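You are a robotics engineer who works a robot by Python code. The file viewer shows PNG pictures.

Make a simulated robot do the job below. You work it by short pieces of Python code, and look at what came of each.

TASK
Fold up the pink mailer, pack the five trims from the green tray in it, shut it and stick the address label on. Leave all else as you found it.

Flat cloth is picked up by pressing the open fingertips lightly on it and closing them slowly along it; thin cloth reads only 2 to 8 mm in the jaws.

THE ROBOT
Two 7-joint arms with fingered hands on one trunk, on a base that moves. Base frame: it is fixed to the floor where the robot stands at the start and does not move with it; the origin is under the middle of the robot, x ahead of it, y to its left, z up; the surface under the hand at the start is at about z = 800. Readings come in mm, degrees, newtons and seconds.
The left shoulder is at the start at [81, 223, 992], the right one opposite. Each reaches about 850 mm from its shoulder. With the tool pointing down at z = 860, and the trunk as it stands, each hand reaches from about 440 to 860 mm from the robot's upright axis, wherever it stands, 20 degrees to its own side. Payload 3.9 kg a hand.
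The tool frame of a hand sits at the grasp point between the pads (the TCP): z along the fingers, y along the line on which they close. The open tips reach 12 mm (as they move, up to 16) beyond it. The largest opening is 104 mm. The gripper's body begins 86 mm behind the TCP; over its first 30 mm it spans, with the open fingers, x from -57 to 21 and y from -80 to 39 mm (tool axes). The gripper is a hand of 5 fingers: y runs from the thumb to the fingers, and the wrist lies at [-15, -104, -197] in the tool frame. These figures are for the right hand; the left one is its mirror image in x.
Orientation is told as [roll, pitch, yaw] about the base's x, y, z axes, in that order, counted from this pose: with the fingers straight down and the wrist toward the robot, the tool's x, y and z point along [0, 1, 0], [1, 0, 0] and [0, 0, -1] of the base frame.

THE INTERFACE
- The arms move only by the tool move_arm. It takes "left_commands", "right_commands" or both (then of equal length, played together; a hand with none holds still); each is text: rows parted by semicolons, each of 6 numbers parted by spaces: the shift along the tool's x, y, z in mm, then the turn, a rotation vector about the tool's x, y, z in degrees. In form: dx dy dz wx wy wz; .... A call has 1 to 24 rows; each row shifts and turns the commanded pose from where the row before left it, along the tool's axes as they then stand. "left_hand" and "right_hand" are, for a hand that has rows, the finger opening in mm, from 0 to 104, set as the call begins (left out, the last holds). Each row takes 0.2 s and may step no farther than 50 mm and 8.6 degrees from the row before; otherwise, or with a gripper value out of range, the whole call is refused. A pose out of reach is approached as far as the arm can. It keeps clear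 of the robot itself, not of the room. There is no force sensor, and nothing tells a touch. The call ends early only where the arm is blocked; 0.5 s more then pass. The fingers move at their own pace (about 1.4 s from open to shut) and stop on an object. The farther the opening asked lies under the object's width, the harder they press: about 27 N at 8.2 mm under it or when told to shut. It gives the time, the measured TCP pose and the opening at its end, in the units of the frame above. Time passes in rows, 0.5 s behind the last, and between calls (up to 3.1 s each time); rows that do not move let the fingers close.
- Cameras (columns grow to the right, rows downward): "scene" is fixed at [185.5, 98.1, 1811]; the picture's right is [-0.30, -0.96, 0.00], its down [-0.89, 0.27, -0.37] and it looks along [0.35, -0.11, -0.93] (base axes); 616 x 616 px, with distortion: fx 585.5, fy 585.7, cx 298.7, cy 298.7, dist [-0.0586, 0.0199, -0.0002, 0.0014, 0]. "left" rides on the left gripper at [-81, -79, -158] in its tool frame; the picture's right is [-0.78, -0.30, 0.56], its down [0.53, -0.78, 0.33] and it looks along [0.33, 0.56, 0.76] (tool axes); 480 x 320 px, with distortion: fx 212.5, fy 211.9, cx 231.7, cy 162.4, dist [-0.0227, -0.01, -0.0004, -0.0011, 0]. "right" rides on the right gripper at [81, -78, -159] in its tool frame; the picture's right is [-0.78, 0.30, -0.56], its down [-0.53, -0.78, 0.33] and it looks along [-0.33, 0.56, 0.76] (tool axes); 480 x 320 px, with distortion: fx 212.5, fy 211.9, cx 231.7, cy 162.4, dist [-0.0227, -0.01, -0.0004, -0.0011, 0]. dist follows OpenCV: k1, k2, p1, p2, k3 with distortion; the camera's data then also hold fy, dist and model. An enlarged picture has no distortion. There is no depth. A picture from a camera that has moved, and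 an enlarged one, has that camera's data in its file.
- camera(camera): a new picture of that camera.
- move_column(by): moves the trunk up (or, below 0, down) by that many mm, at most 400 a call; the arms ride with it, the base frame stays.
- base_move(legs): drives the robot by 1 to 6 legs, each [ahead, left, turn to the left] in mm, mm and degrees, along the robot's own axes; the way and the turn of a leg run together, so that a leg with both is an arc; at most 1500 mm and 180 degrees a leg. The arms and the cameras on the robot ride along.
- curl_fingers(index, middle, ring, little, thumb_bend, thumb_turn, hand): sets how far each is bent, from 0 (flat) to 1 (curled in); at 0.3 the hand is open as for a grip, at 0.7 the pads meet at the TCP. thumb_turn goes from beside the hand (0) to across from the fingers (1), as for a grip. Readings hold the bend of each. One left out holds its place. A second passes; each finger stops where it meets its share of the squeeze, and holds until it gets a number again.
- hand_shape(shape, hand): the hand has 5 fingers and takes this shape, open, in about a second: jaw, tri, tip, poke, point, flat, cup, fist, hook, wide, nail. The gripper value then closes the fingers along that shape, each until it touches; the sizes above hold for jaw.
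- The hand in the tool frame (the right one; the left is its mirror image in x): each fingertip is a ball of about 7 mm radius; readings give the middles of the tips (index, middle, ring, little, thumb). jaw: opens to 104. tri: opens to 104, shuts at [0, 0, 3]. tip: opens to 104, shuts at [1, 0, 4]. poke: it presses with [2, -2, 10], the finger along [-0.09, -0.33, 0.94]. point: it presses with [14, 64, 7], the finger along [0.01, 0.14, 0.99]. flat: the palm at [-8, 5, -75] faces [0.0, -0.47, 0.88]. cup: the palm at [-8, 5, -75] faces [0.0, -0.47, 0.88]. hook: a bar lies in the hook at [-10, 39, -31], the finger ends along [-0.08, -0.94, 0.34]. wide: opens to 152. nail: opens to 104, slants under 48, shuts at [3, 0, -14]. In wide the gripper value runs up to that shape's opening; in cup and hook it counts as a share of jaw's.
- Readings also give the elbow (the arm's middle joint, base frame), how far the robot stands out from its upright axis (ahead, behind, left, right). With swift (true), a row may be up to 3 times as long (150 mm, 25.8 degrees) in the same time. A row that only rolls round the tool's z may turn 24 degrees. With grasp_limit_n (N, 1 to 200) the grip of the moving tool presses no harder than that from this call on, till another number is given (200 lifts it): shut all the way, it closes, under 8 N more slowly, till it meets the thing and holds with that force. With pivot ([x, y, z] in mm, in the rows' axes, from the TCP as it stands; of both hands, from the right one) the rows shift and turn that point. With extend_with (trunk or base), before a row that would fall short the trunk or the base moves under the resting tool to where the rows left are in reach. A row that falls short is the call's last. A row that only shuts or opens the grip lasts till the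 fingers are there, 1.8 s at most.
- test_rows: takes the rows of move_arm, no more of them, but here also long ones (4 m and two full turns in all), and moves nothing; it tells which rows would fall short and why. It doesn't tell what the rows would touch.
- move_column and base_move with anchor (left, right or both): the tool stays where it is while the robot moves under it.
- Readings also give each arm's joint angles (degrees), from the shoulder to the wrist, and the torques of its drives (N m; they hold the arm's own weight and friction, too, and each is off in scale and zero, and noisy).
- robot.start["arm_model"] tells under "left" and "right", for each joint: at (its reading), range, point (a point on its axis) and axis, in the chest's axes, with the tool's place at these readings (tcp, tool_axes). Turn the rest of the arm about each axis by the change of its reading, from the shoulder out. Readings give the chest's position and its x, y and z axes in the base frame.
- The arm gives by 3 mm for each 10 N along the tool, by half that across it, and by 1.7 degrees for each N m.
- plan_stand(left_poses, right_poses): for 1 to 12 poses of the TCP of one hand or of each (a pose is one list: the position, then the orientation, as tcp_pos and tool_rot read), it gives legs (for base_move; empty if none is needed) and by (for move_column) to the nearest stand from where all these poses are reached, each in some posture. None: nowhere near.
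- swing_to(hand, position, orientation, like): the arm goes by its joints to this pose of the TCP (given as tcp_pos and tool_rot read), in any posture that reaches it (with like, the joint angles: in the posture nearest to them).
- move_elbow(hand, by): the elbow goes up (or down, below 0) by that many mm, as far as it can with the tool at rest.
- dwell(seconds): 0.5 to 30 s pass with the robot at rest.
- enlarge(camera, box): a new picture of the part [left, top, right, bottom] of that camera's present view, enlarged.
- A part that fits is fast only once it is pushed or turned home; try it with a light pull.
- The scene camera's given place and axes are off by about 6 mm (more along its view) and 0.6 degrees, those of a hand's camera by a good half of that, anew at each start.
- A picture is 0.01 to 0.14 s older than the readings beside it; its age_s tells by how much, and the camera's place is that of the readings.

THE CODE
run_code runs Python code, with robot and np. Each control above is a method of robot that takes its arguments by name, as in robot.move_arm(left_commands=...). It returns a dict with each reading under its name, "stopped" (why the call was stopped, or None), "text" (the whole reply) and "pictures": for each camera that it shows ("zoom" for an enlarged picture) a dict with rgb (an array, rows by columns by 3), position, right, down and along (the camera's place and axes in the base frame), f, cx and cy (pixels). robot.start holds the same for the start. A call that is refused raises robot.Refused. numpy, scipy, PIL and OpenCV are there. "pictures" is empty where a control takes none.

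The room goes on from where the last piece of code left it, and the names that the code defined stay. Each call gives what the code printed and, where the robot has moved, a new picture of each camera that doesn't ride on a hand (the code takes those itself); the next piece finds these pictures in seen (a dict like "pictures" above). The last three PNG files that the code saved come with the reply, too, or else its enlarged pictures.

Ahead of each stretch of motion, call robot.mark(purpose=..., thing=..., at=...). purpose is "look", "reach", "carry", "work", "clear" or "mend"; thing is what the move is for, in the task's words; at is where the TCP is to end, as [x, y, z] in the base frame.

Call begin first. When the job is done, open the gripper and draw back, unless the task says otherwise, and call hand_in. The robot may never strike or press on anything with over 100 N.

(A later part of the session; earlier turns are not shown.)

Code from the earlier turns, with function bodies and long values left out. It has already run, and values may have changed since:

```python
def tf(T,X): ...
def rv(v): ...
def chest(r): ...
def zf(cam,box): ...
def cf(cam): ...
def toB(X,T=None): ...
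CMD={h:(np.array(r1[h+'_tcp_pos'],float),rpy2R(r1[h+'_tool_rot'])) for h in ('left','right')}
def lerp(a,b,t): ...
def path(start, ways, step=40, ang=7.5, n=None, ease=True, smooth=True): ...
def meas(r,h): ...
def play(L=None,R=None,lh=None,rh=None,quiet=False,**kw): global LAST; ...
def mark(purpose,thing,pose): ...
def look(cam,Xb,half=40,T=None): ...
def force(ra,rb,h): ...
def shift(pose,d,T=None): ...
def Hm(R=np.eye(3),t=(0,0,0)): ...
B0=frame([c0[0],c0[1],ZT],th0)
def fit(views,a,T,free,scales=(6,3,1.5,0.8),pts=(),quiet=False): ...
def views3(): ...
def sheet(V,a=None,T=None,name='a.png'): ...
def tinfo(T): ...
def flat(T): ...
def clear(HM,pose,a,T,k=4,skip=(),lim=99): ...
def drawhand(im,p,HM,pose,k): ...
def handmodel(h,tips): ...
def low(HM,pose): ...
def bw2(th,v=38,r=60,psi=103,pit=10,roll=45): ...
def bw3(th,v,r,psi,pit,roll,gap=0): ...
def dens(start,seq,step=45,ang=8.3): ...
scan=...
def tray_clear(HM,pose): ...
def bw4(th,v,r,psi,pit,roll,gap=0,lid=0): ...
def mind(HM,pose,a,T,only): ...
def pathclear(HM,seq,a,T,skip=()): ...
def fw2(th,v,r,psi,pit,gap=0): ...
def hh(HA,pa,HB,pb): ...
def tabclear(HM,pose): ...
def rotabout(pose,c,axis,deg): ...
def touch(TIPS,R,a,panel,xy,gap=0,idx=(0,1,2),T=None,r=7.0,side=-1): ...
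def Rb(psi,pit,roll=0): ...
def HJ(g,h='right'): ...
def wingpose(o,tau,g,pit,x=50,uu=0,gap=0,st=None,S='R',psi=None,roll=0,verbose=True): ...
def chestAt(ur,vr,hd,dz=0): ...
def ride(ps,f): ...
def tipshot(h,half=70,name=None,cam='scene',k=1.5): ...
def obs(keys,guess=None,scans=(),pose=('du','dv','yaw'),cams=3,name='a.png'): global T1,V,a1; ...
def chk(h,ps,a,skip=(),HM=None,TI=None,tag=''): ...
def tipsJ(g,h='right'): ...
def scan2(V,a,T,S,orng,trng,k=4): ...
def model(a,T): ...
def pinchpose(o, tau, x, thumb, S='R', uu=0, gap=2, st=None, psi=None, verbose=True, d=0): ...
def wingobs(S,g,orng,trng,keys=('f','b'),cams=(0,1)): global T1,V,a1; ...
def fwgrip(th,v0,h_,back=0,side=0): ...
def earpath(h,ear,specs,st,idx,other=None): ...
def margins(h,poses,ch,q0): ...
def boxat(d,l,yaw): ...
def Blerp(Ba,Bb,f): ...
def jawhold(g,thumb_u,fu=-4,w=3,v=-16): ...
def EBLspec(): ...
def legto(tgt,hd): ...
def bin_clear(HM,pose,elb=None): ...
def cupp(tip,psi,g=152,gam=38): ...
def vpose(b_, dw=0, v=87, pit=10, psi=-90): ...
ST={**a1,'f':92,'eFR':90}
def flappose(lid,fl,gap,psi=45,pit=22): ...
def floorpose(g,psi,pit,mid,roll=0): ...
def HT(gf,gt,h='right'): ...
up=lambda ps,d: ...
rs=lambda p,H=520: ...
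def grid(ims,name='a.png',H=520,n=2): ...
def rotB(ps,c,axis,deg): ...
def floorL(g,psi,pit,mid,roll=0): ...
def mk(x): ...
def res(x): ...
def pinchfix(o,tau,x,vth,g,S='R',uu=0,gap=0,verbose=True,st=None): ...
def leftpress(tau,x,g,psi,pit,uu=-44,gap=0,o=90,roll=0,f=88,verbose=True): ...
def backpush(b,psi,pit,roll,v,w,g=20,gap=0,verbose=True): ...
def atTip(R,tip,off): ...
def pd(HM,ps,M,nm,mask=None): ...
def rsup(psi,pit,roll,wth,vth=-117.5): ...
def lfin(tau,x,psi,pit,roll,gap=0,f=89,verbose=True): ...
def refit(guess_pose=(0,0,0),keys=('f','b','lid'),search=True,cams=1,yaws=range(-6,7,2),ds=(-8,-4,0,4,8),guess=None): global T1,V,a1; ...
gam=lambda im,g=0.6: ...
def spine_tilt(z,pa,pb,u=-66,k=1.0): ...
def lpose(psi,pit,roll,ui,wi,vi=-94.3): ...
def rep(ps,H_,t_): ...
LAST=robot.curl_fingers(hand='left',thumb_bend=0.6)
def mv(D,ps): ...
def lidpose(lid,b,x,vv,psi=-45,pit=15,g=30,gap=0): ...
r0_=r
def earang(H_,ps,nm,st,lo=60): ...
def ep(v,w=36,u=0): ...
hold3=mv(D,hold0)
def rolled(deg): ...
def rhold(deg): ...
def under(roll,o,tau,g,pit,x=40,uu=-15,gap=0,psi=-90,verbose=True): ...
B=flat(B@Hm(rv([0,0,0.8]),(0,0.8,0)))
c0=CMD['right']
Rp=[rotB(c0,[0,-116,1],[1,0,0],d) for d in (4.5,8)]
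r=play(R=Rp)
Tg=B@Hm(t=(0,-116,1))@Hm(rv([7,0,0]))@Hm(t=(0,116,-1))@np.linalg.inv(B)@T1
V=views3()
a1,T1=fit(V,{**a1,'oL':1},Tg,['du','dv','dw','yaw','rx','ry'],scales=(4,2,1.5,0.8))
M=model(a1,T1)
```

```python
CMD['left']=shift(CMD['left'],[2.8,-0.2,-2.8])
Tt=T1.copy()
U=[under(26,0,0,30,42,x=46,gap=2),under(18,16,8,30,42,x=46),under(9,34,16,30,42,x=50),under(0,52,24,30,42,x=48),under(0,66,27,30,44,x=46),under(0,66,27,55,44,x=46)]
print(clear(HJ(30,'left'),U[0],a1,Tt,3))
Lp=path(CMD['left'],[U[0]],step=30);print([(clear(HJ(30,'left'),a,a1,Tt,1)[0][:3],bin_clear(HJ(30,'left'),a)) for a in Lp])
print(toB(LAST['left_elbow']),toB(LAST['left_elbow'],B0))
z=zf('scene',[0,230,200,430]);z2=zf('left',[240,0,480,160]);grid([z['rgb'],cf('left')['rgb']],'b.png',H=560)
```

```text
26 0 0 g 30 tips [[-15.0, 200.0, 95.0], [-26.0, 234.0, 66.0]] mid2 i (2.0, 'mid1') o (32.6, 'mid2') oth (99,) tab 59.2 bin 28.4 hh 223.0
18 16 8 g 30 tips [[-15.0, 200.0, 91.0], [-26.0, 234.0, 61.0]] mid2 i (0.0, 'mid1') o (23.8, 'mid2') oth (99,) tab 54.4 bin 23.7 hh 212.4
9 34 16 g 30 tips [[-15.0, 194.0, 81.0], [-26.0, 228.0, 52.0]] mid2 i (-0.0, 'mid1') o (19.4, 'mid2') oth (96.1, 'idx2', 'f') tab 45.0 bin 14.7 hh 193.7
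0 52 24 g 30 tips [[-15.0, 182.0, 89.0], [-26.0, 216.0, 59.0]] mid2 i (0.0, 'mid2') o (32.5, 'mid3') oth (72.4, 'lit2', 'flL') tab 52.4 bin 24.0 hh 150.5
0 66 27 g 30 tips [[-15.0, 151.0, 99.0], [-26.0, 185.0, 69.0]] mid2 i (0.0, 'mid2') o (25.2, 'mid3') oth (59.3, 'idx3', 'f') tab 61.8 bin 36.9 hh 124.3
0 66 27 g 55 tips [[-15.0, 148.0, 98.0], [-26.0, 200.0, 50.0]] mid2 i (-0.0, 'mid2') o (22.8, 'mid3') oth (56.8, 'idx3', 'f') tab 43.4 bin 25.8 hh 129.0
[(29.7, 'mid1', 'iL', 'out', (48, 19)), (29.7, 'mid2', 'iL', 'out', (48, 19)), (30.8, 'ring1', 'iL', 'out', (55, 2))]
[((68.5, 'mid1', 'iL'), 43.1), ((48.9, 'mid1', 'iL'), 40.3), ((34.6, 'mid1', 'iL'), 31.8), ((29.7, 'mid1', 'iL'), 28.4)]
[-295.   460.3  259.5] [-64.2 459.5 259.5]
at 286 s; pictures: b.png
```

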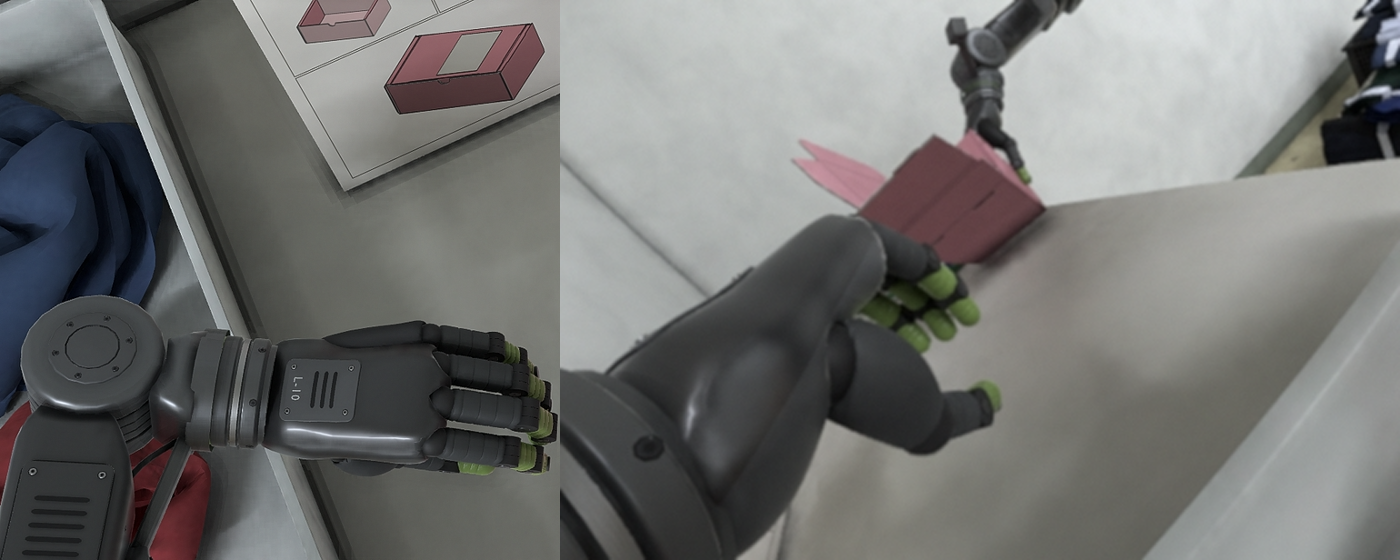

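```python
u0=floorL(30,-90,42,[-15,195,98]);u1=floorL(30,-90,42,[-15,191,92]);u2=floorL(30,-90,42,[-15,182,91])
Lp=path(CMD['left'],[u0],step=30)
mark('reach','underside of the left wing',u0)
r=play(Lp,quiet=True);r1_=r
holdd=shift(hold3,[0,0,-1])
Rp=[lerp(CMD['right'],rhold(27.5),0.55)]+[rhold(d) for d in (26,20,14.5,9.5,5,2)]+[holdd]
Lp=[u0,u0,lerp(u0,u1,0.4),lerp(u0,u1,0.8),u1,lerp(u1,u2,0.4),lerp(u1,u2,0.8),u2]
mark('work','left wing of the pink mailer',u2)
r=play(Lp,Rp)
print(force(r1_,r,'left'),force(r0_,r,'right'))
V=views3();a={**ST,'oL':52,'tL':24};T0=B@Hm(t=(0,0,2.2))
best=max(((scan(V,{**a,'tL':t},T0,'oL',range(30,72,4),1)[0],t) for t in range(0,70,8)));print(best)
a1,T1=fit(V,{**a,'oL':best[0][1],'tL':best[1]},T0,['du','dv','dw','yaw','rx','ry','oL','tL'],scales=(4,2,1.5,0.8));tinfo(T1);sheet(V,a1,T1)
```

```text
t 289.6 stopped None
  left tcpB [-28.1 201.8  79. ] err [-2.1  0.8 -0.3] [-0.2 -0.  -0.4] gap 30.6 idx [-34.3 184.1  91.3] mid [-18.  182.8  90.9] thb [-28.7 216.7  61.3] 
    q [52.3, 36.3, -53.5, 53.1, 140.1, -78.0, -98.8] tq [16.76, 4.25, 5.94, 2.27, 1.39, -0.32, -0.1]
  right tcpB [-63.6 -25.3  31.8] err [ 0.9  0.4 -0.7] [-0.3 -0.5 -0.2] gap 0.0 idx [-62.3 -20.2  27.8] mid [-61.5 -36.   28.3] thb [-74.  -25.4  32.2] 
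    q [72.9, 27.0, -89.1, 93.3, 52.5, -72.9, 64.2] tq [16.99, -0.59, 6.71, 1.97, -0.31, 0.35, -0.07]
[-0.2  1.6 -0.2] [-1.3 -1.5  0.9]
((367, 54), 40)
{'du': 0.9, 'dv': 0.7, 'dw': 1.2, 'yaw': -0.4, 'rx': 0.2, 'ry': -0.5, 'oL': 52.6, 'tL': 41.5} inl 0.43
pose in B [0.9 0.7 3.4] [ 0.2 -0.5 -0.4]
at 290 s; pictures: scene, a.png
```

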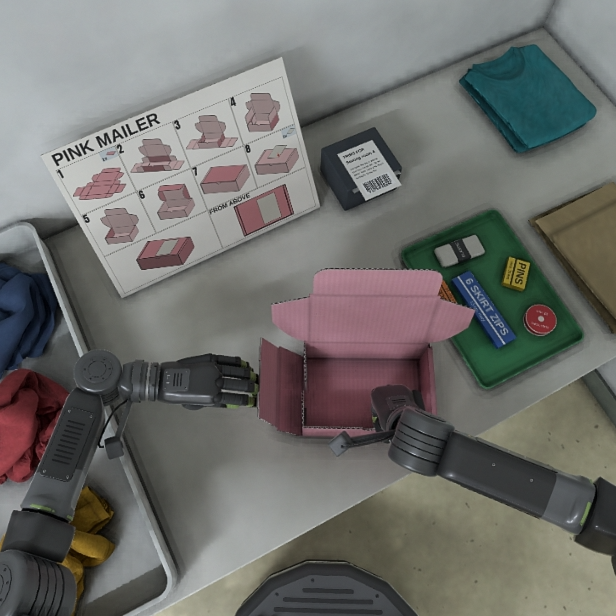

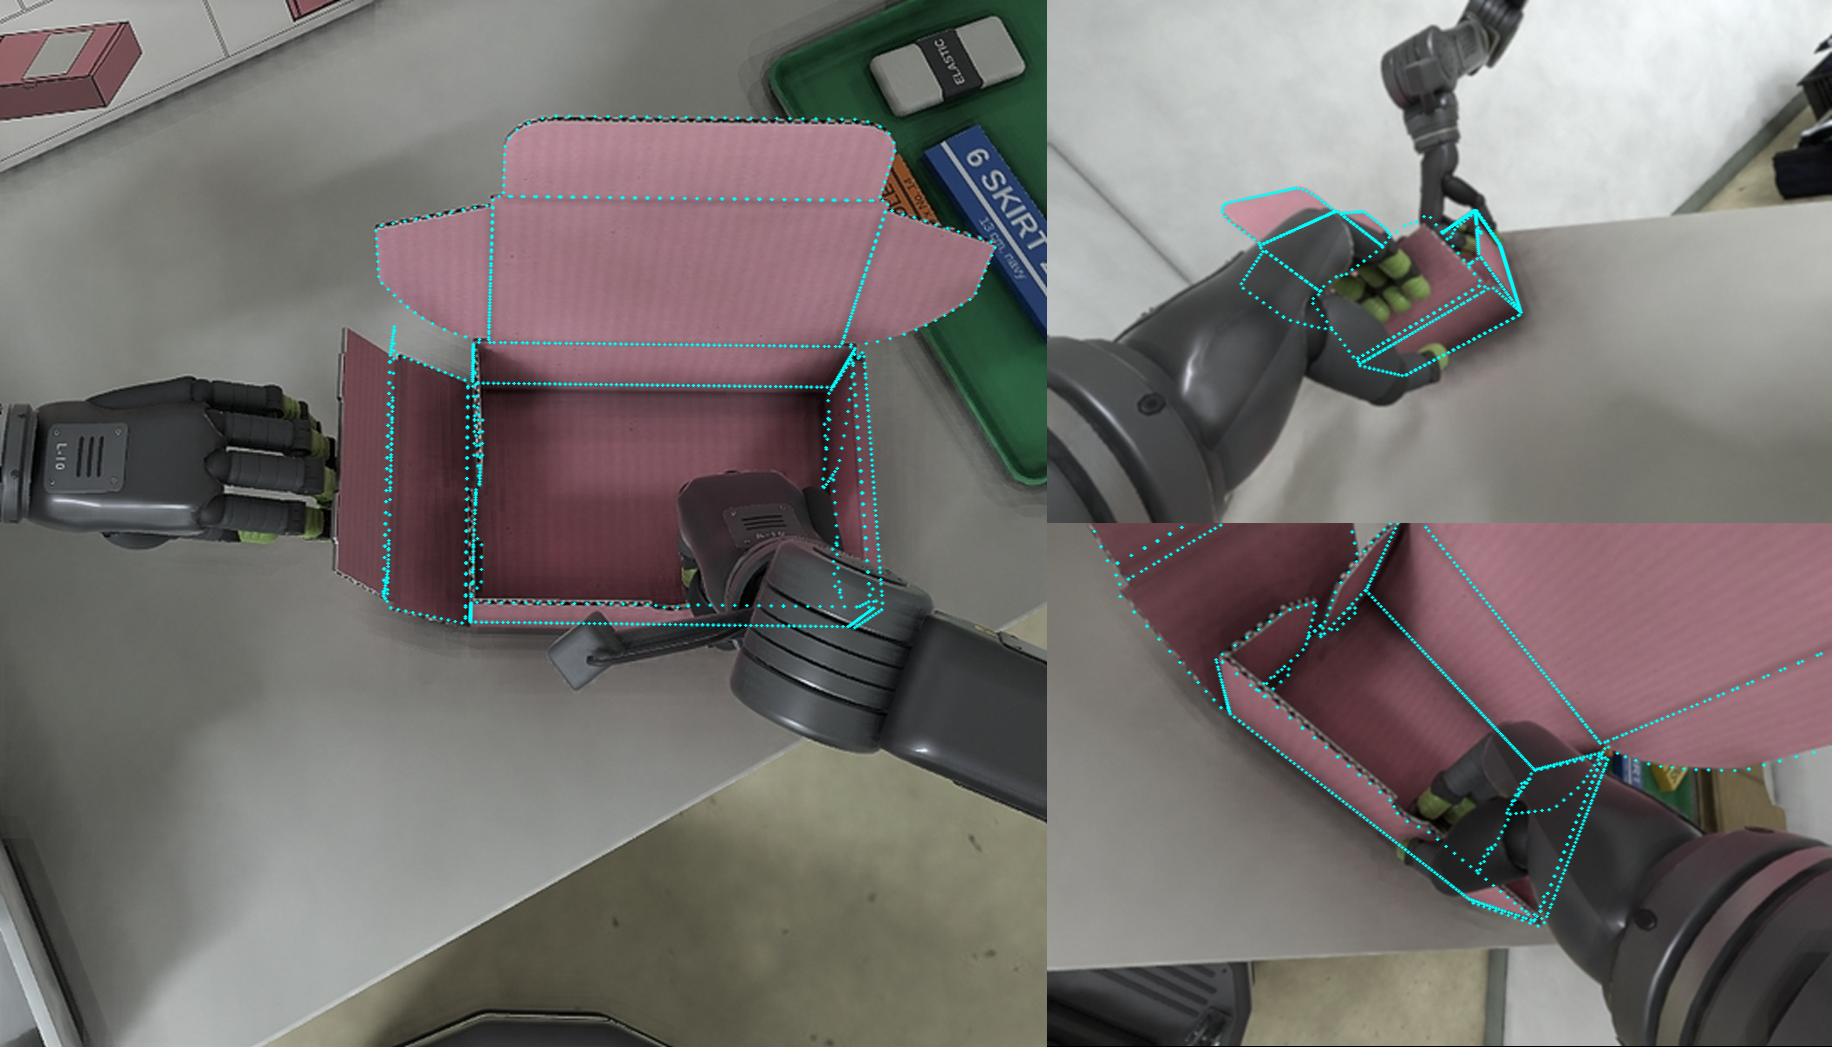

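```python
a1,T1=fit(V,{**ST,'oL':52,'tL':18},T0,['du','dv','yaw','oL','tL'],scales=(2,1.5,0.8));tinfo(T1)
pl=meas(LAST,'right');HLm=handmodel('right',LAST['right_fingertips'])
UU=16
w66=wingpose(66,22,55,45,48,2,0,ST,'L');w79=wingpose(79,28,55,45,48,12,0,ST,'L');w88=wingpose(88,44,55,42,47,UU,0,ST,'L')
PF=[pinchfix(90,t,48,vt,55,'L',UU) for t,vt in ((65,124),(82,122),(95,121),(108,120),(120,119))]
for t,x,th in ((135,46,(118,None)),):pass
print(margins('left',[w66,w79,w88]+PF,chest(LAST),LAST['left_joint angles']),[bin_clear(HJ(55,'left'),w) for w in (w66,w79,w88)])
```

```text
{'du': 0.8, 'dv': 0.7, 'yaw': -0.5, 'oL': 52.7, 'tL': 20.7} inl 0.41
pose in B [0.8 0.7 2.2] [ 0.   0.  -0.5]
66 22 55 45 tips [[2.0, 147.0, 118.0], [-9.0, 197.0, 69.0]] inner (-5.9, 'mid2') outer (41.2, 'mid3', 'sL') oth (47.2, 'lit3', 'flL') tab (62.1, 'th3') hh 
79 28 55 45 tips [[12.0, 114.0, 123.0], [1.0, 165.0, 74.0]] inner (0.3, 'mid3') outer (36.1, 'th3', 'sL') oth (38.2, 'lit3', 'flL') tab (67.4, 'th3') hh 
88 44 55 42 tips [[16.0, 83.0, 116.0], [5.0, 136.0, 70.0]] inner (0.5, 'mid3') outer (17.4, 'th3', 'sL') oth (29.8, 'th3', 'eBL') tab (63.0, 'th3') hh 
90 65 pit 33 tips [[16.0, 64.0, 102.0], [5.0, 124.0, 66.0]] inner (0.5, 'mid3') outer (8.1, 'th3', 'oL') oth (29.7, 'lit3', 'lid') tab 58.6 hh 63.1
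90 82 pit 24 tips [[16.0, 57.0, 89.0], [5.0, 122.0, 62.0]] inner (0.5, 'mid3') outer (6.1, 'th3', 'oL') oth (26.6, 'lit3', 'lid') tab 54.9 hh 51.5
90 95 pit 20 tips [[16.0, 55.0, 78.0], [5.0, 121.0, 55.0]] inner (0.5, 'mid3') outer (5.1, 'th3', 'oL') oth (23.8, 'lit3', 'lid') tab 47.8 hh 47.0
90 108 pit 22 tips [[16.0, 55.0, 66.0], [5.0, 120.0, 41.0]] inner (0.5, 'mid3') outer (4.1, 'th3', 'oL') oth (20.7, 'lit3', 'lid') tab 33.6 hh 46.8
90 120 pit 29 tips [[16.0, 57.0, 56.0], [5.0, 119.0, 23.0]] inner (0.5, 'mid3') outer (3.1, 'th3', 'oL') oth (16.8, 'th3', 'base') tab 16.1 hh 51.7
[33, 33, 35, 39, 41, 41, 41, 39] [43.1, 68.7, 96.9]
at 290 s; pictures: none, as the robot has not moved
```

```python
w66=under(0,66,24,55,45,x=48,uu=2)
Lp=path(CMD['left'],[w66,w79,w88,PF[0],PF[1]],step=22,ang=6);print(len(Lp))
mark('work','left wing of the pink mailer',Lp[-1])
r=play(Lp,lh=55)
print(force(r1_,r,'left'),force(r0_,r,'right'))
obs(['oL','tL'],guess={'oL':86,'tL':86})
z=look('right',[0,100,40],85);z2=look('left',[0,100,40],85);grid([gam(z['rgb']),gam(z2['rgb'])],'b.png',H=560)
```

```text
0 66 24 g 55 tips [[2.0, 150.0, 99.0], [-9.0, 201.0, 51.0]] mid2 i (-0.0, 'mid2') o (25.1, 'mid3') oth (45.9, 'lit3', 'flL') tab 44.1 bin 26.5 hh 139.4
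9
t 292.0 stopped None
  left tcpB [ 2.7 89.7 82.5] err [-2.3 -0.8  4. ] [-0.4 -0.5 -0.2] gap 55.2 idx [-3.2 56.5 93.8] mid [14.  56.3 93.7] thb [  3.4 120.9  65.7] 
    q [64.4, 26.7, -67.9, 58.5, 124.6, -61.8, -80.4] tq [17.56, 2.46, 6.23, 1.5, 0.72, 0.17, -0.09]
[-3.   3.1  2.3] [-0.1 -1.8 -0.5]
{'du': 0.3, 'dv': -0.7, 'yaw': -1.6, 'oL': 92.6, 'tL': 84.7} inl 0.38
at 292 s; pictures: scene, a.png, b.png
```

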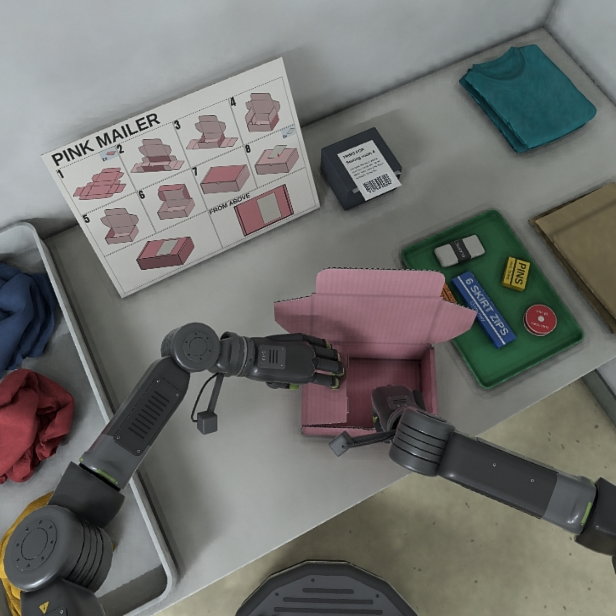

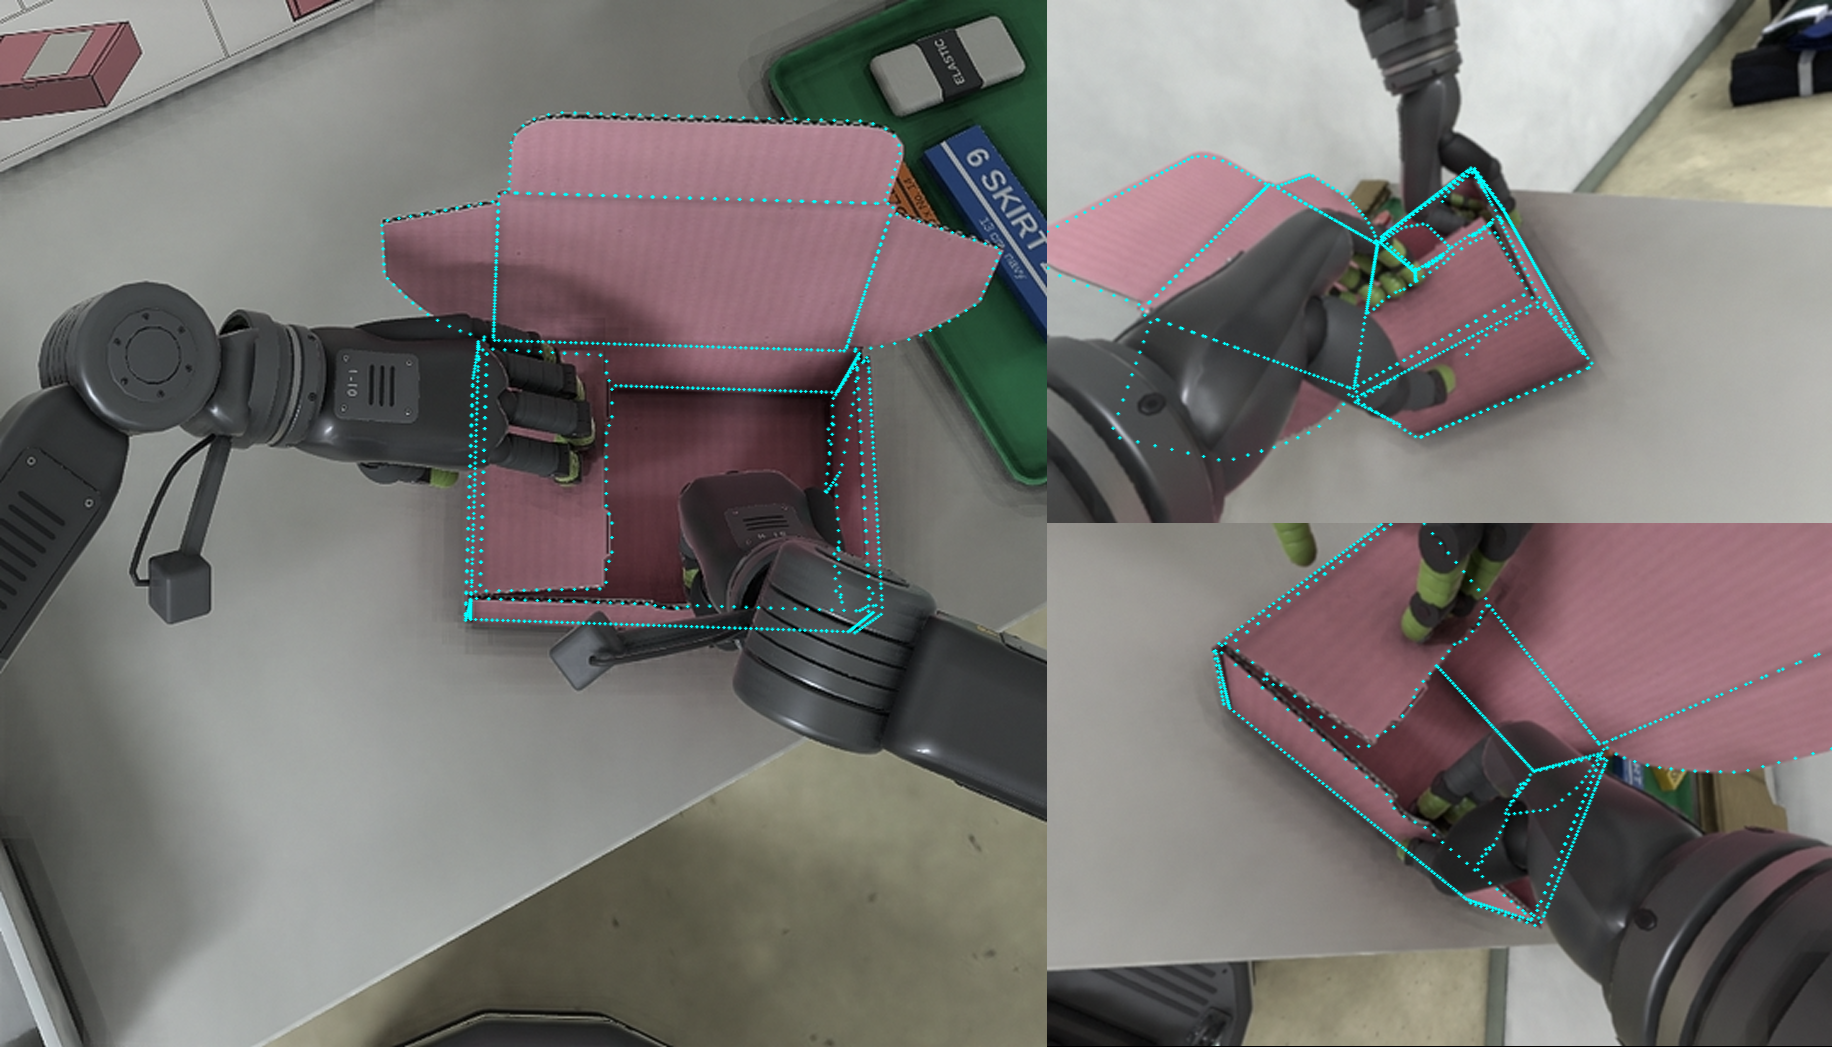

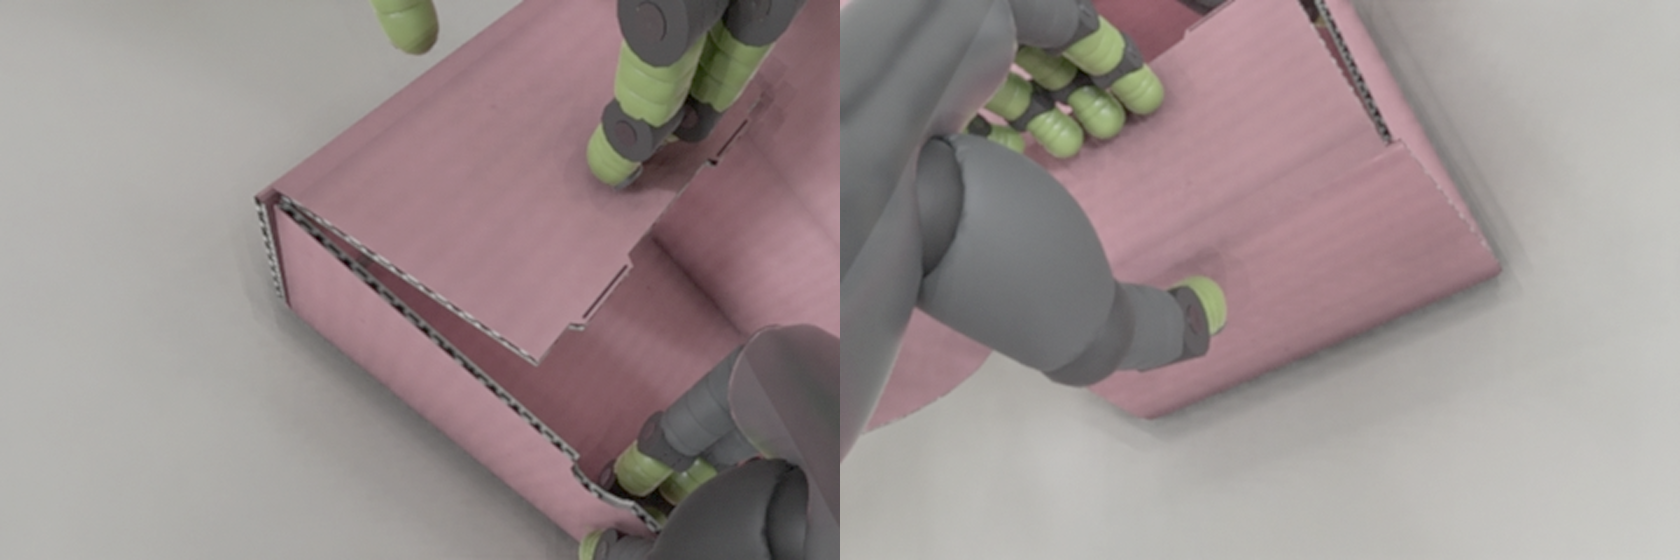

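```python
B=flat(T1);ST.update(oL=90,tL=82)
UU=14
PF=[pinchfix(90,t,48,vt,55,'L',UU) for t,vt in ((95,121),(108,120),(120,119))]
Lp=path(CMD['left'],PF,step=10,ang=4);print(len(Lp))
mark('work','left wing of the pink mailer',Lp[-1])
r=play(Lp)
print(force(r1_,r,'left'),force(r0_,r,'right'))
obs(['oL','tL'],guess={'oL':88,'tL':120})
z=look('right',[0,100,40],85);z2=look('left',[0,100,40],85);grid([gam(z['rgb']),gam(z2['rgb'])],'b.png',H=560)
```

```text
90 95 pit 20 tips [[14.0, 55.0, 78.0], [3.0, 121.0, 55.0]] inner (0.5, 'mid3') outer (5.1, 'th3', 'oL') oth (25.7, 'lit3', 'lid') tab 47.8 hh 46.3
90 108 pit 22 tips [[14.0, 55.0, 66.0], [3.0, 120.0, 41.0]] inner (0.5, 'mid3') outer (4.1, 'th3', 'oL') oth (22.6, 'lit3', 'lid') tab 33.6 hh 46.1
90 120 pit 29 tips [[14.0, 57.0, 56.0], [3.0, 119.0, 23.0]] inner (0.5, 'mid3') outer (3.1, 'th3', 'oL') oth (16.8, 'th3', 'base') tab 16.1 hh 51.0
5
t 293.4 stopped None
  left tcpB [ 1.8 87.6 45.3] err [-1.2 -1.4  2.9] [-0.2 -0.2 -0.2] gap 55.2 idx [-4.1 55.5 59.4] mid [13.1 55.3 59.3] thb [  2.4 117.3  25.9] 
    q [60.1, 21.7, -63.6, 47.0, 128.0, -66.9, -91.9] tq [16.86, 1.41, 4.96, 1.31, 0.68, -0.11, -0.1]
[-1.6  4.2  3.9] [-0.6 -1.4 -1.2]
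{'du': -1.5, 'dv': -0.2, 'yaw': -0.1, 'oL': 92.4, 'tL': 110.3} inl 0.41
at 293 s; pictures: scene, a.png, b.png
```

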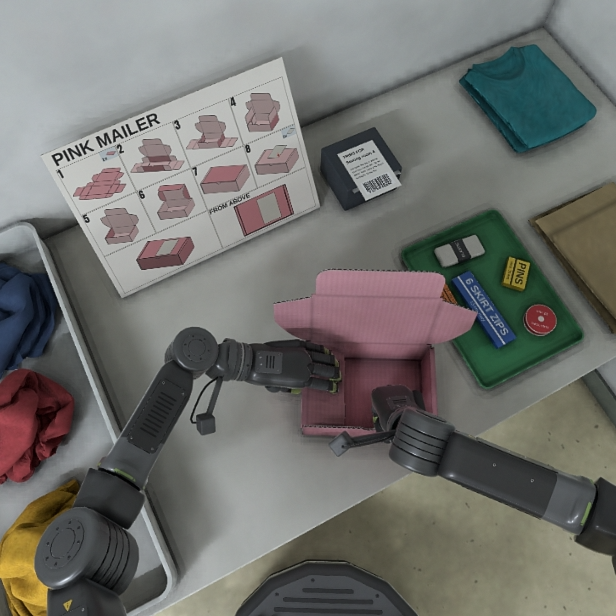

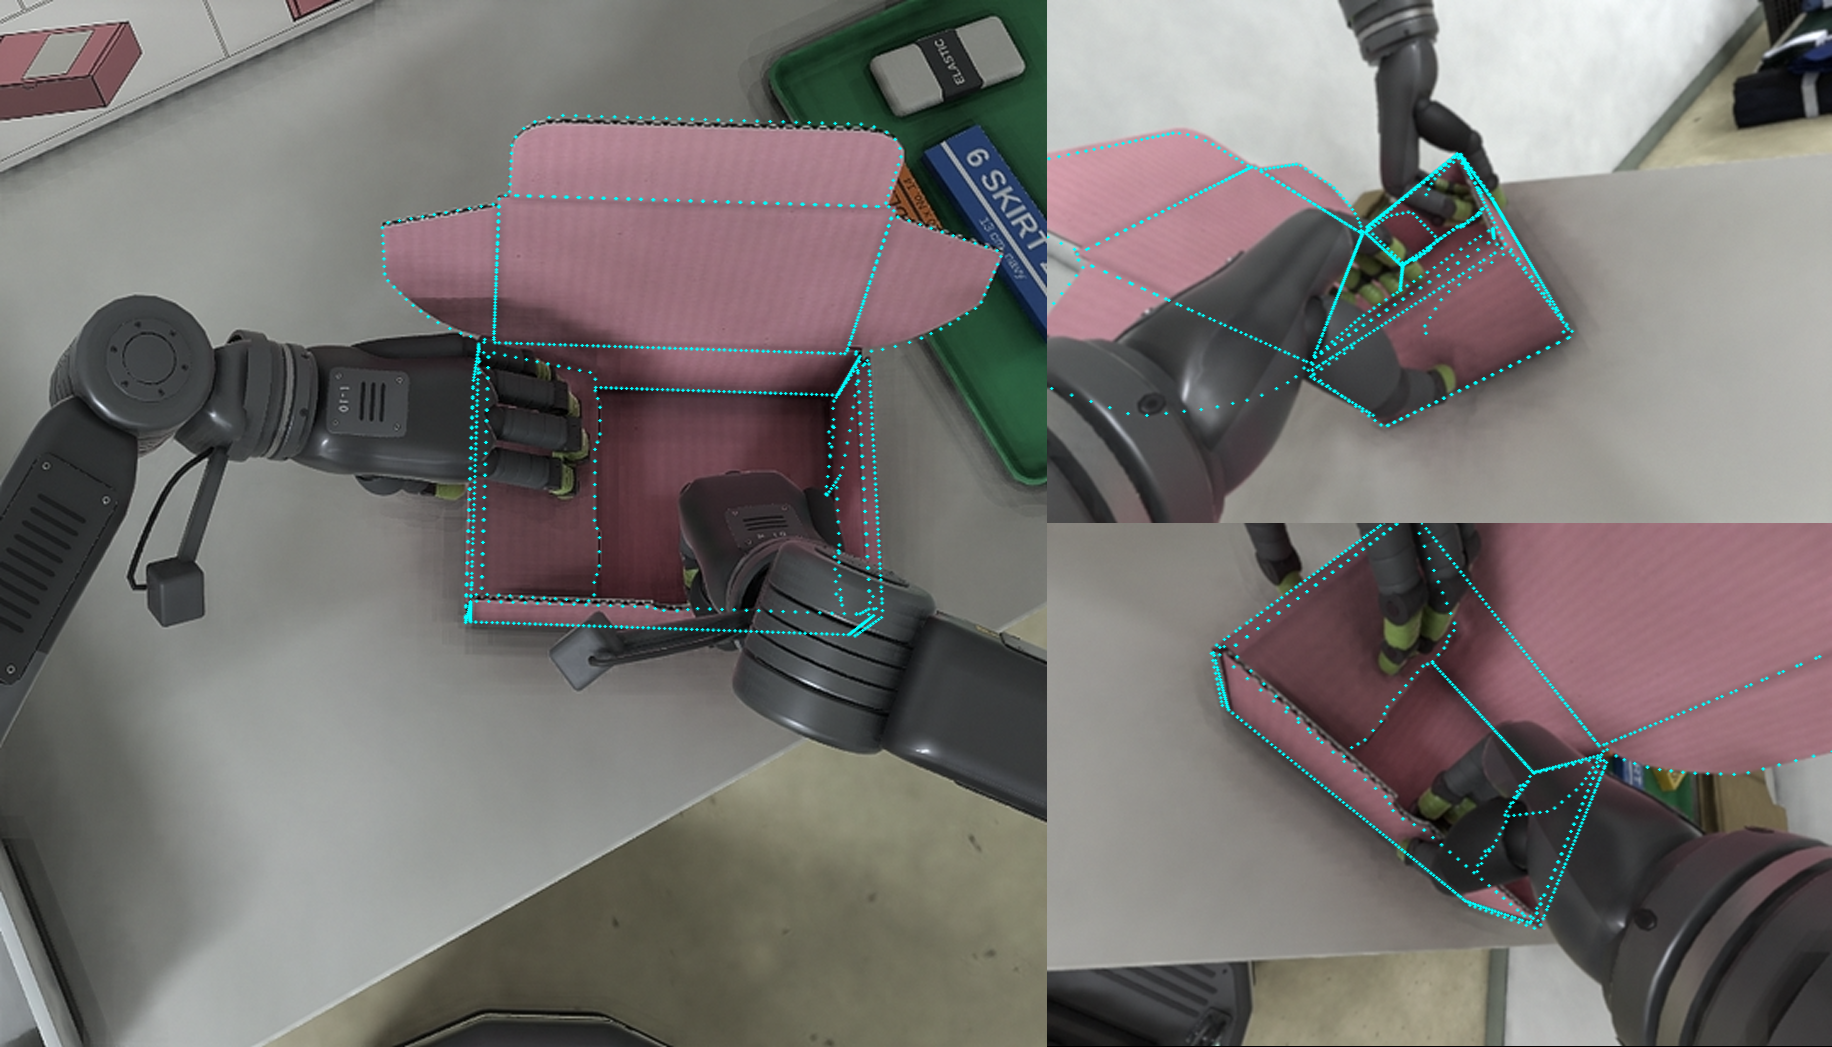

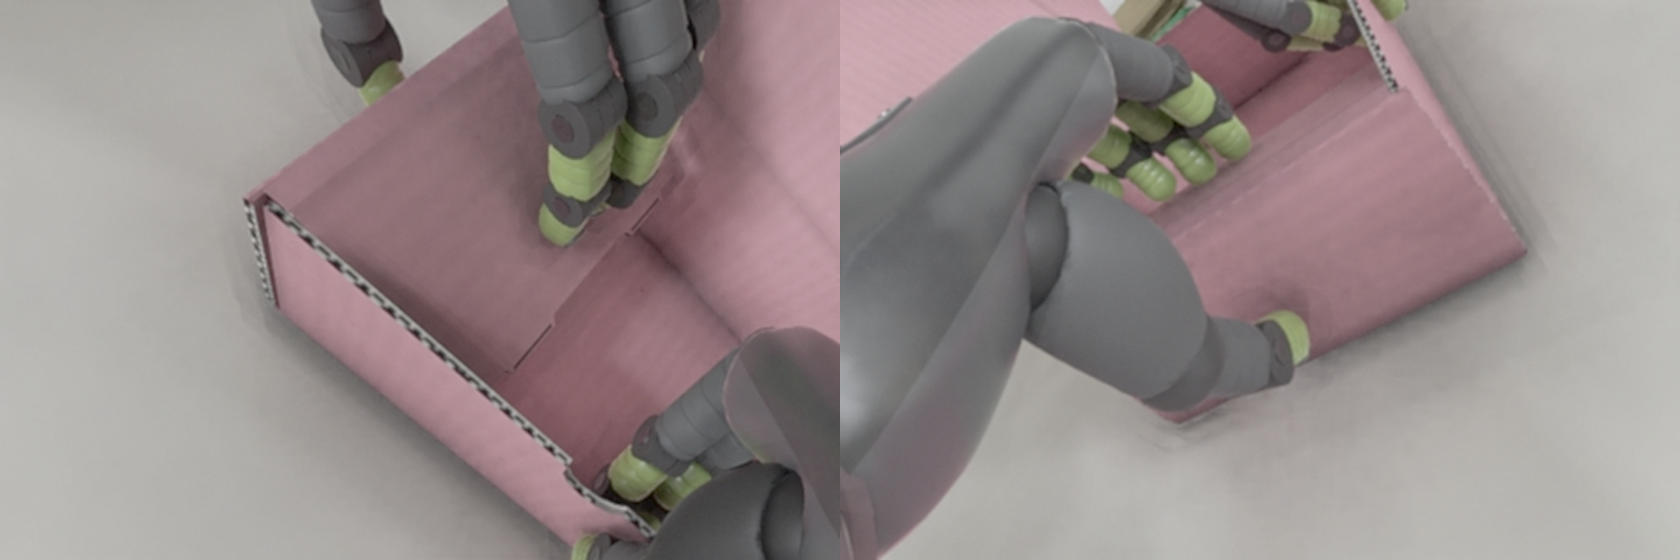

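```python
S1=[pinchpose(90,t,x,(118.5,w),'L',UU,gap=0) for t,x,w in ((135,47,28),(150,46,27),(165,45,27),(179,43,27))]
```

```text
90 135 g 43 pit 18 tips [[14.0, 63.0, 44.0], [3.0, 118.0, 28.0]] inner (0.5, 'mid3') outer (2.6, 'th3', 'oL') oth (19.3, 'lit3', 'b') tab 21.0 hh 
90 150 g 32 pit 12 tips [[14.0, 72.0, 35.0], [3.0, 118.0, 27.0]] inner (0.5, 'mid3') outer (2.6, 'th3', 'oL') oth (18.8, 'lit2', 'b') tab 20.0 hh 
90 165 g 21 pit 5 tips [[14.0, 82.0, 29.0], [3.0, 119.0, 27.0]] inner (0.5, 'mid3') outer (2.6, 'th3', 'oL') oth (18.4, 'lit2', 'b') tab 20.0 hh 
90 179 g 11 pit 2 tips [[14.0, 93.0, 27.0], [3.0, 118.0, 27.0]] inner (0.5, 'idx3') outer (2.6, 'th3', 'oL') oth (18.3, 'lit2', 'b') tab 20.0 hh
at 293 s; pictures: none, as the robot has not moved
```

```python
mark('work','inner wall on the left of the pink mailer',S1[3][0])
for ps,g in S1[:2]:
    r=play(path(CMD['left'],[ps],step=10,ang=6,n=2),lh=round(g));print(force(r1_,r,'left'),force(r0_,r,'right'))
    if r['left_finger_gap']<g-8: break
obs(['oL','tL'],guess={'oL':88,'tL':148})
z=look('right',[0,100,40],85);z2=look('left',[0,100,40],85);grid([gam(z['rgb']),gam(z2['rgb'])],'b.png',H=560)
```

```text
t 294.3 stopped None
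  left tcpB [ 0.8 90.5 41.1] err [-2.2 -1.   1.7] [-0.4 -0.2 -0.2] gap 47.3 idx [-5.3 58.5 47.3] mid [12.  59.4 48.2] thb [  0.3 117.   30.7] 
    q [64.2, 22.8, -69.6, 52.7, 119.8, -63.4, -81.7] tq [17.63, 1.42, 5.37, 1.08, 0.69, -0.24, -0.05]
[-1.6  2.6  2.7] [-0.3 -0.5 -2.6]
t 295.3 stopped None
  left tcpB [ 2.1 94.2 40. ] err [-0.9 -1.2  5.5] [-0.1 -0.1 -0.4] gap 38.0 idx [-4.  66.1 41.4] mid [12.2 66.4 42.3] thb [  2.6 116.5  33. ] 
    q [67.6, 22.8, -75.3, 54.3, 116.8, -61.9, -76.8] tq [17.6, 2.12, 5.76, 0.84, 0.48, 0.24, -0.07]
[-3.7  2.2  3.2] [-0.5 -0.8 -0.5]
{'du': -1.4, 'dv': -0.7, 'yaw': 0.3, 'oL': 89.6, 'tL': 135.2} inl 0.38
at 295 s; pictures: scene, a.png, b.png
```

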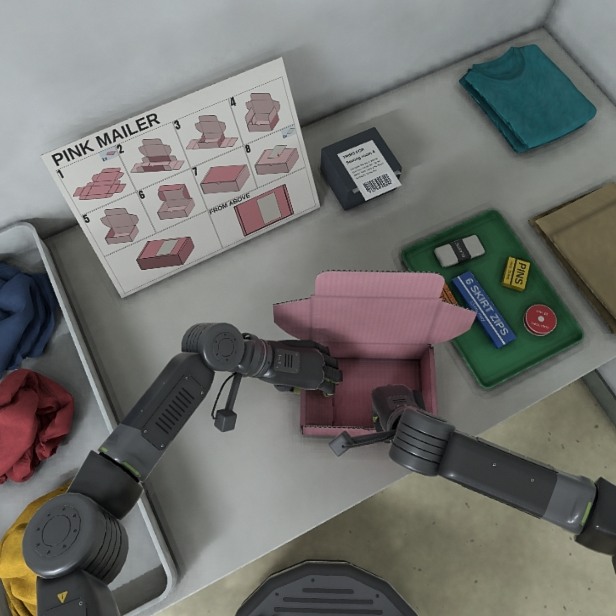

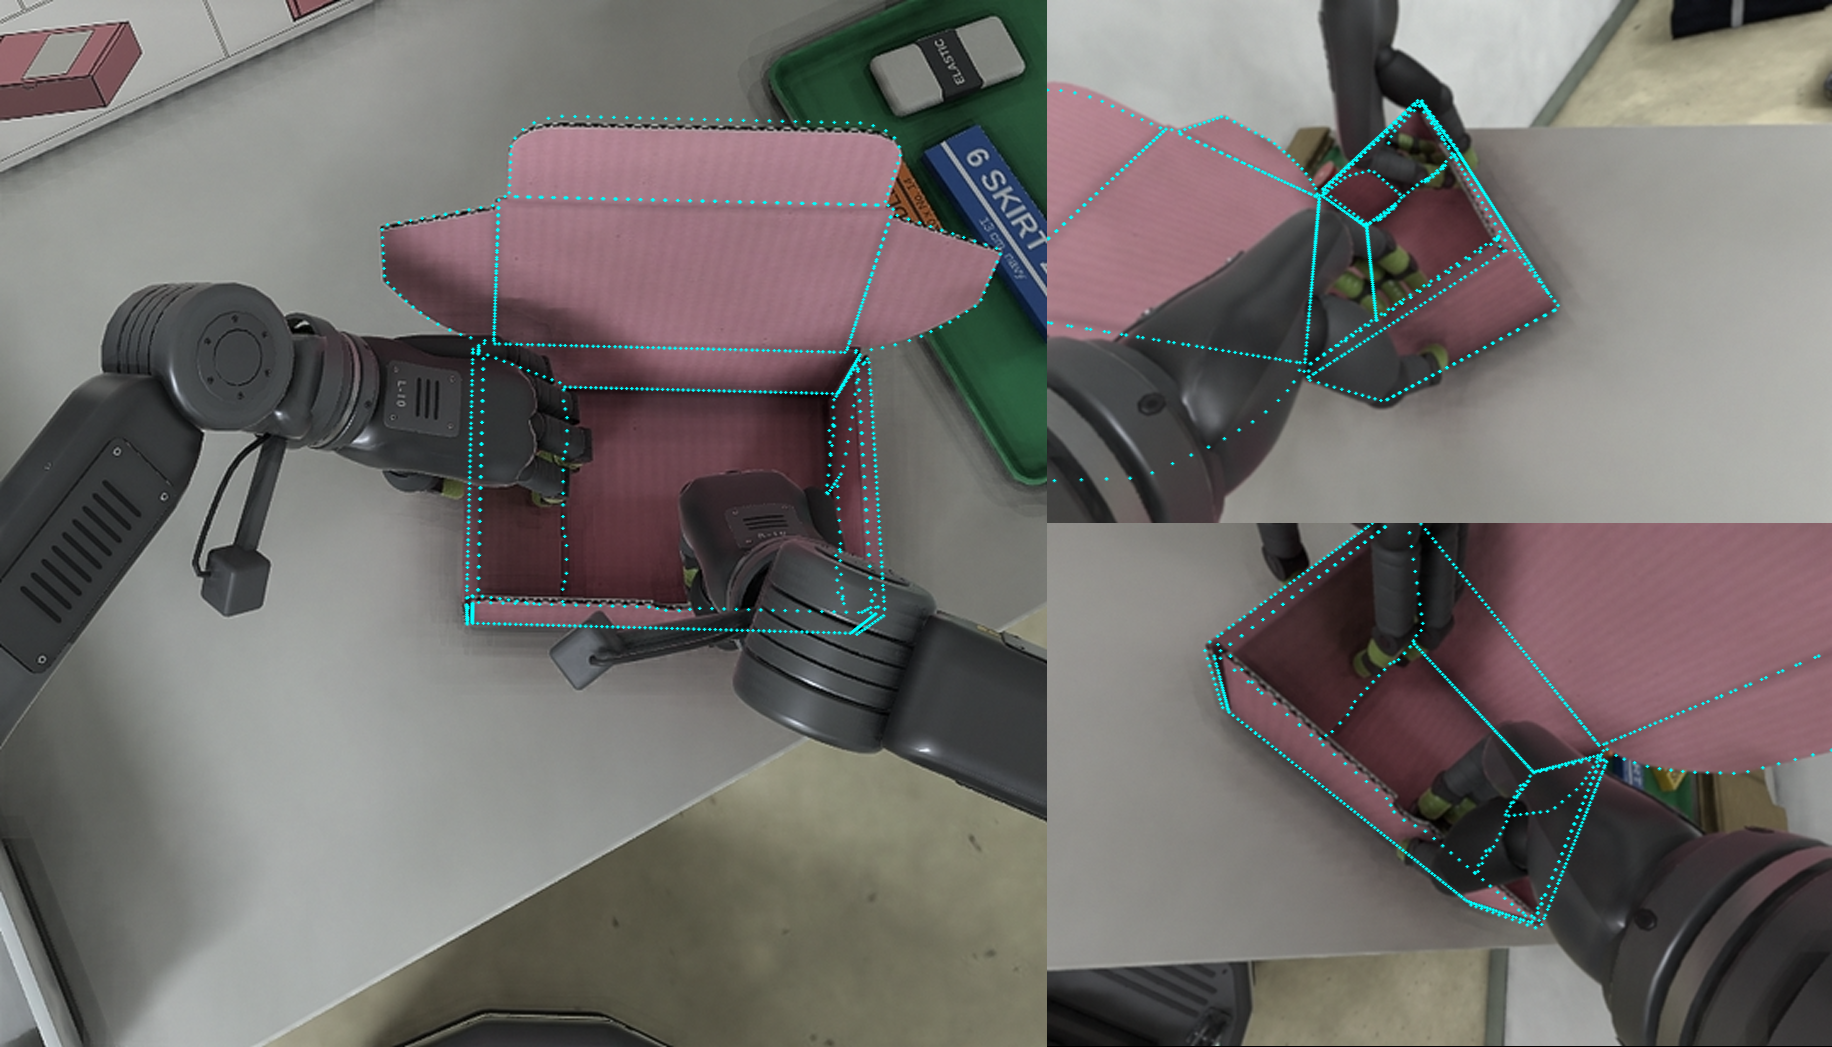

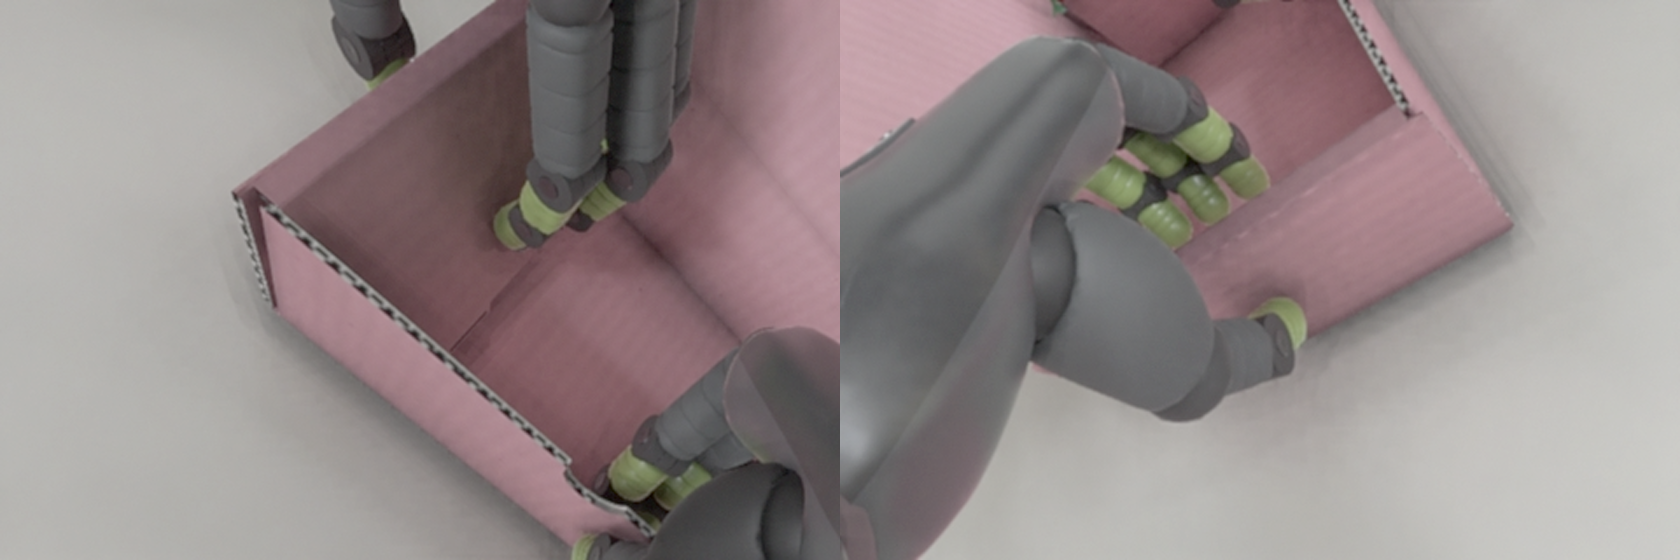

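```python
B=flat(B@Hm(t=(-1,-0.5,0)))
S1=[pinchpose(90,t,x,(118,w),'L',UU,gap=0) for t,x,w in ((163,45,26),(179,43,26))]
ps,g=S1[0]
r=play(path(CMD['left'],[ps],step=10,ang=6,n=2),lh=19);print(force(r1_,r,'left'),force(r0_,r,'right'))
if np.linalg.norm(force(r1_,r,'left'))<14:
    ps,g=S1[1]
    r=play(path(CMD['left'],[ps],step=10,ang=6,n=2),lh=0);print(force(r1_,r,'left'),force(r0_,r,'right'))
print(r['left_fingertips'])
obs(['oL'],guess={'oL':90,'tL':178,'b':89})
z=look('right',[0,100,40],85);z2=look('left',[0,100,40],85);z3=look('right',[-66,104,62],18);z4=look('right',[-10,100,8],40);grid([gam(q['rgb']) for q in (z,z2,z3,z4)],'b.png',H=500)
```

```text
90 163 g 22 pit 8 tips [[14.0, 81.0, 30.0], [3.0, 118.0, 26.0]] inner (0.5, 'mid3') outer (2.1, 'th3', 'oL') oth (18.5, 'lit2', 'b') tab 19.0 hh 
90 179 g 10 pit 4 tips [[14.0, 93.0, 27.0], [3.0, 118.0, 26.0]] inner (0.5, 'idx3') outer (2.1, 'th3', 'oL') oth (18.3, 'lit2', 'b') tab 19.0 hh 
t 296.3 stopped None
  left tcpB [ 2.  98.5 34.7] err [-1.  -0.9  3.4] [-0.1 -0.5 -0.2] gap 29.4 idx [-3.6 78.1 34.6] mid [12.8 78.2 34.7] thb [  2.5 114.1  32.4] 
    q [69.0, 22.9, -77.6, 55.8, 113.5, -61.3, -73.3] tq [18.07, -0.5, 6.23, 1.79, 1.25, 0.25, -0.08]
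[-2.9  5.3  1.8] [-0.5 -2.9 -1.4]
t 297.3 stopped None
  left tcpB [  1.3 102.4  34. ] err [-1.7 -2.8  4.2] [-0.4 -0.2 -0.1] gap 22.6 idx [-4.8 84.7 32.2] mid [11.9 84.  33. ] thb [  0.5 114.7  32.2] 
    q [70.3, 22.8, -79.3, 56.7, 111.2, -61.5, -70.5] tq [17.9, 1.31, 5.43, -0.17, 0.34, -0.23, -0.12]
[-2.8  0.6  2.7] [-0.9 -0.8 -1.1]
[[-6.0, 17.5, 3.1], [10.7, 18.2, 2.5], [26.9, 19.0, 0.0], [43.1, 15.9, -12.1], [-0.8, -12.4, 0.8]]
{'du': 0.5, 'dv': 0.3, 'yaw': 1.1, 'oL': 91.5} inl 0.37
at 297 s; pictures: scene, a.png, b.png
```

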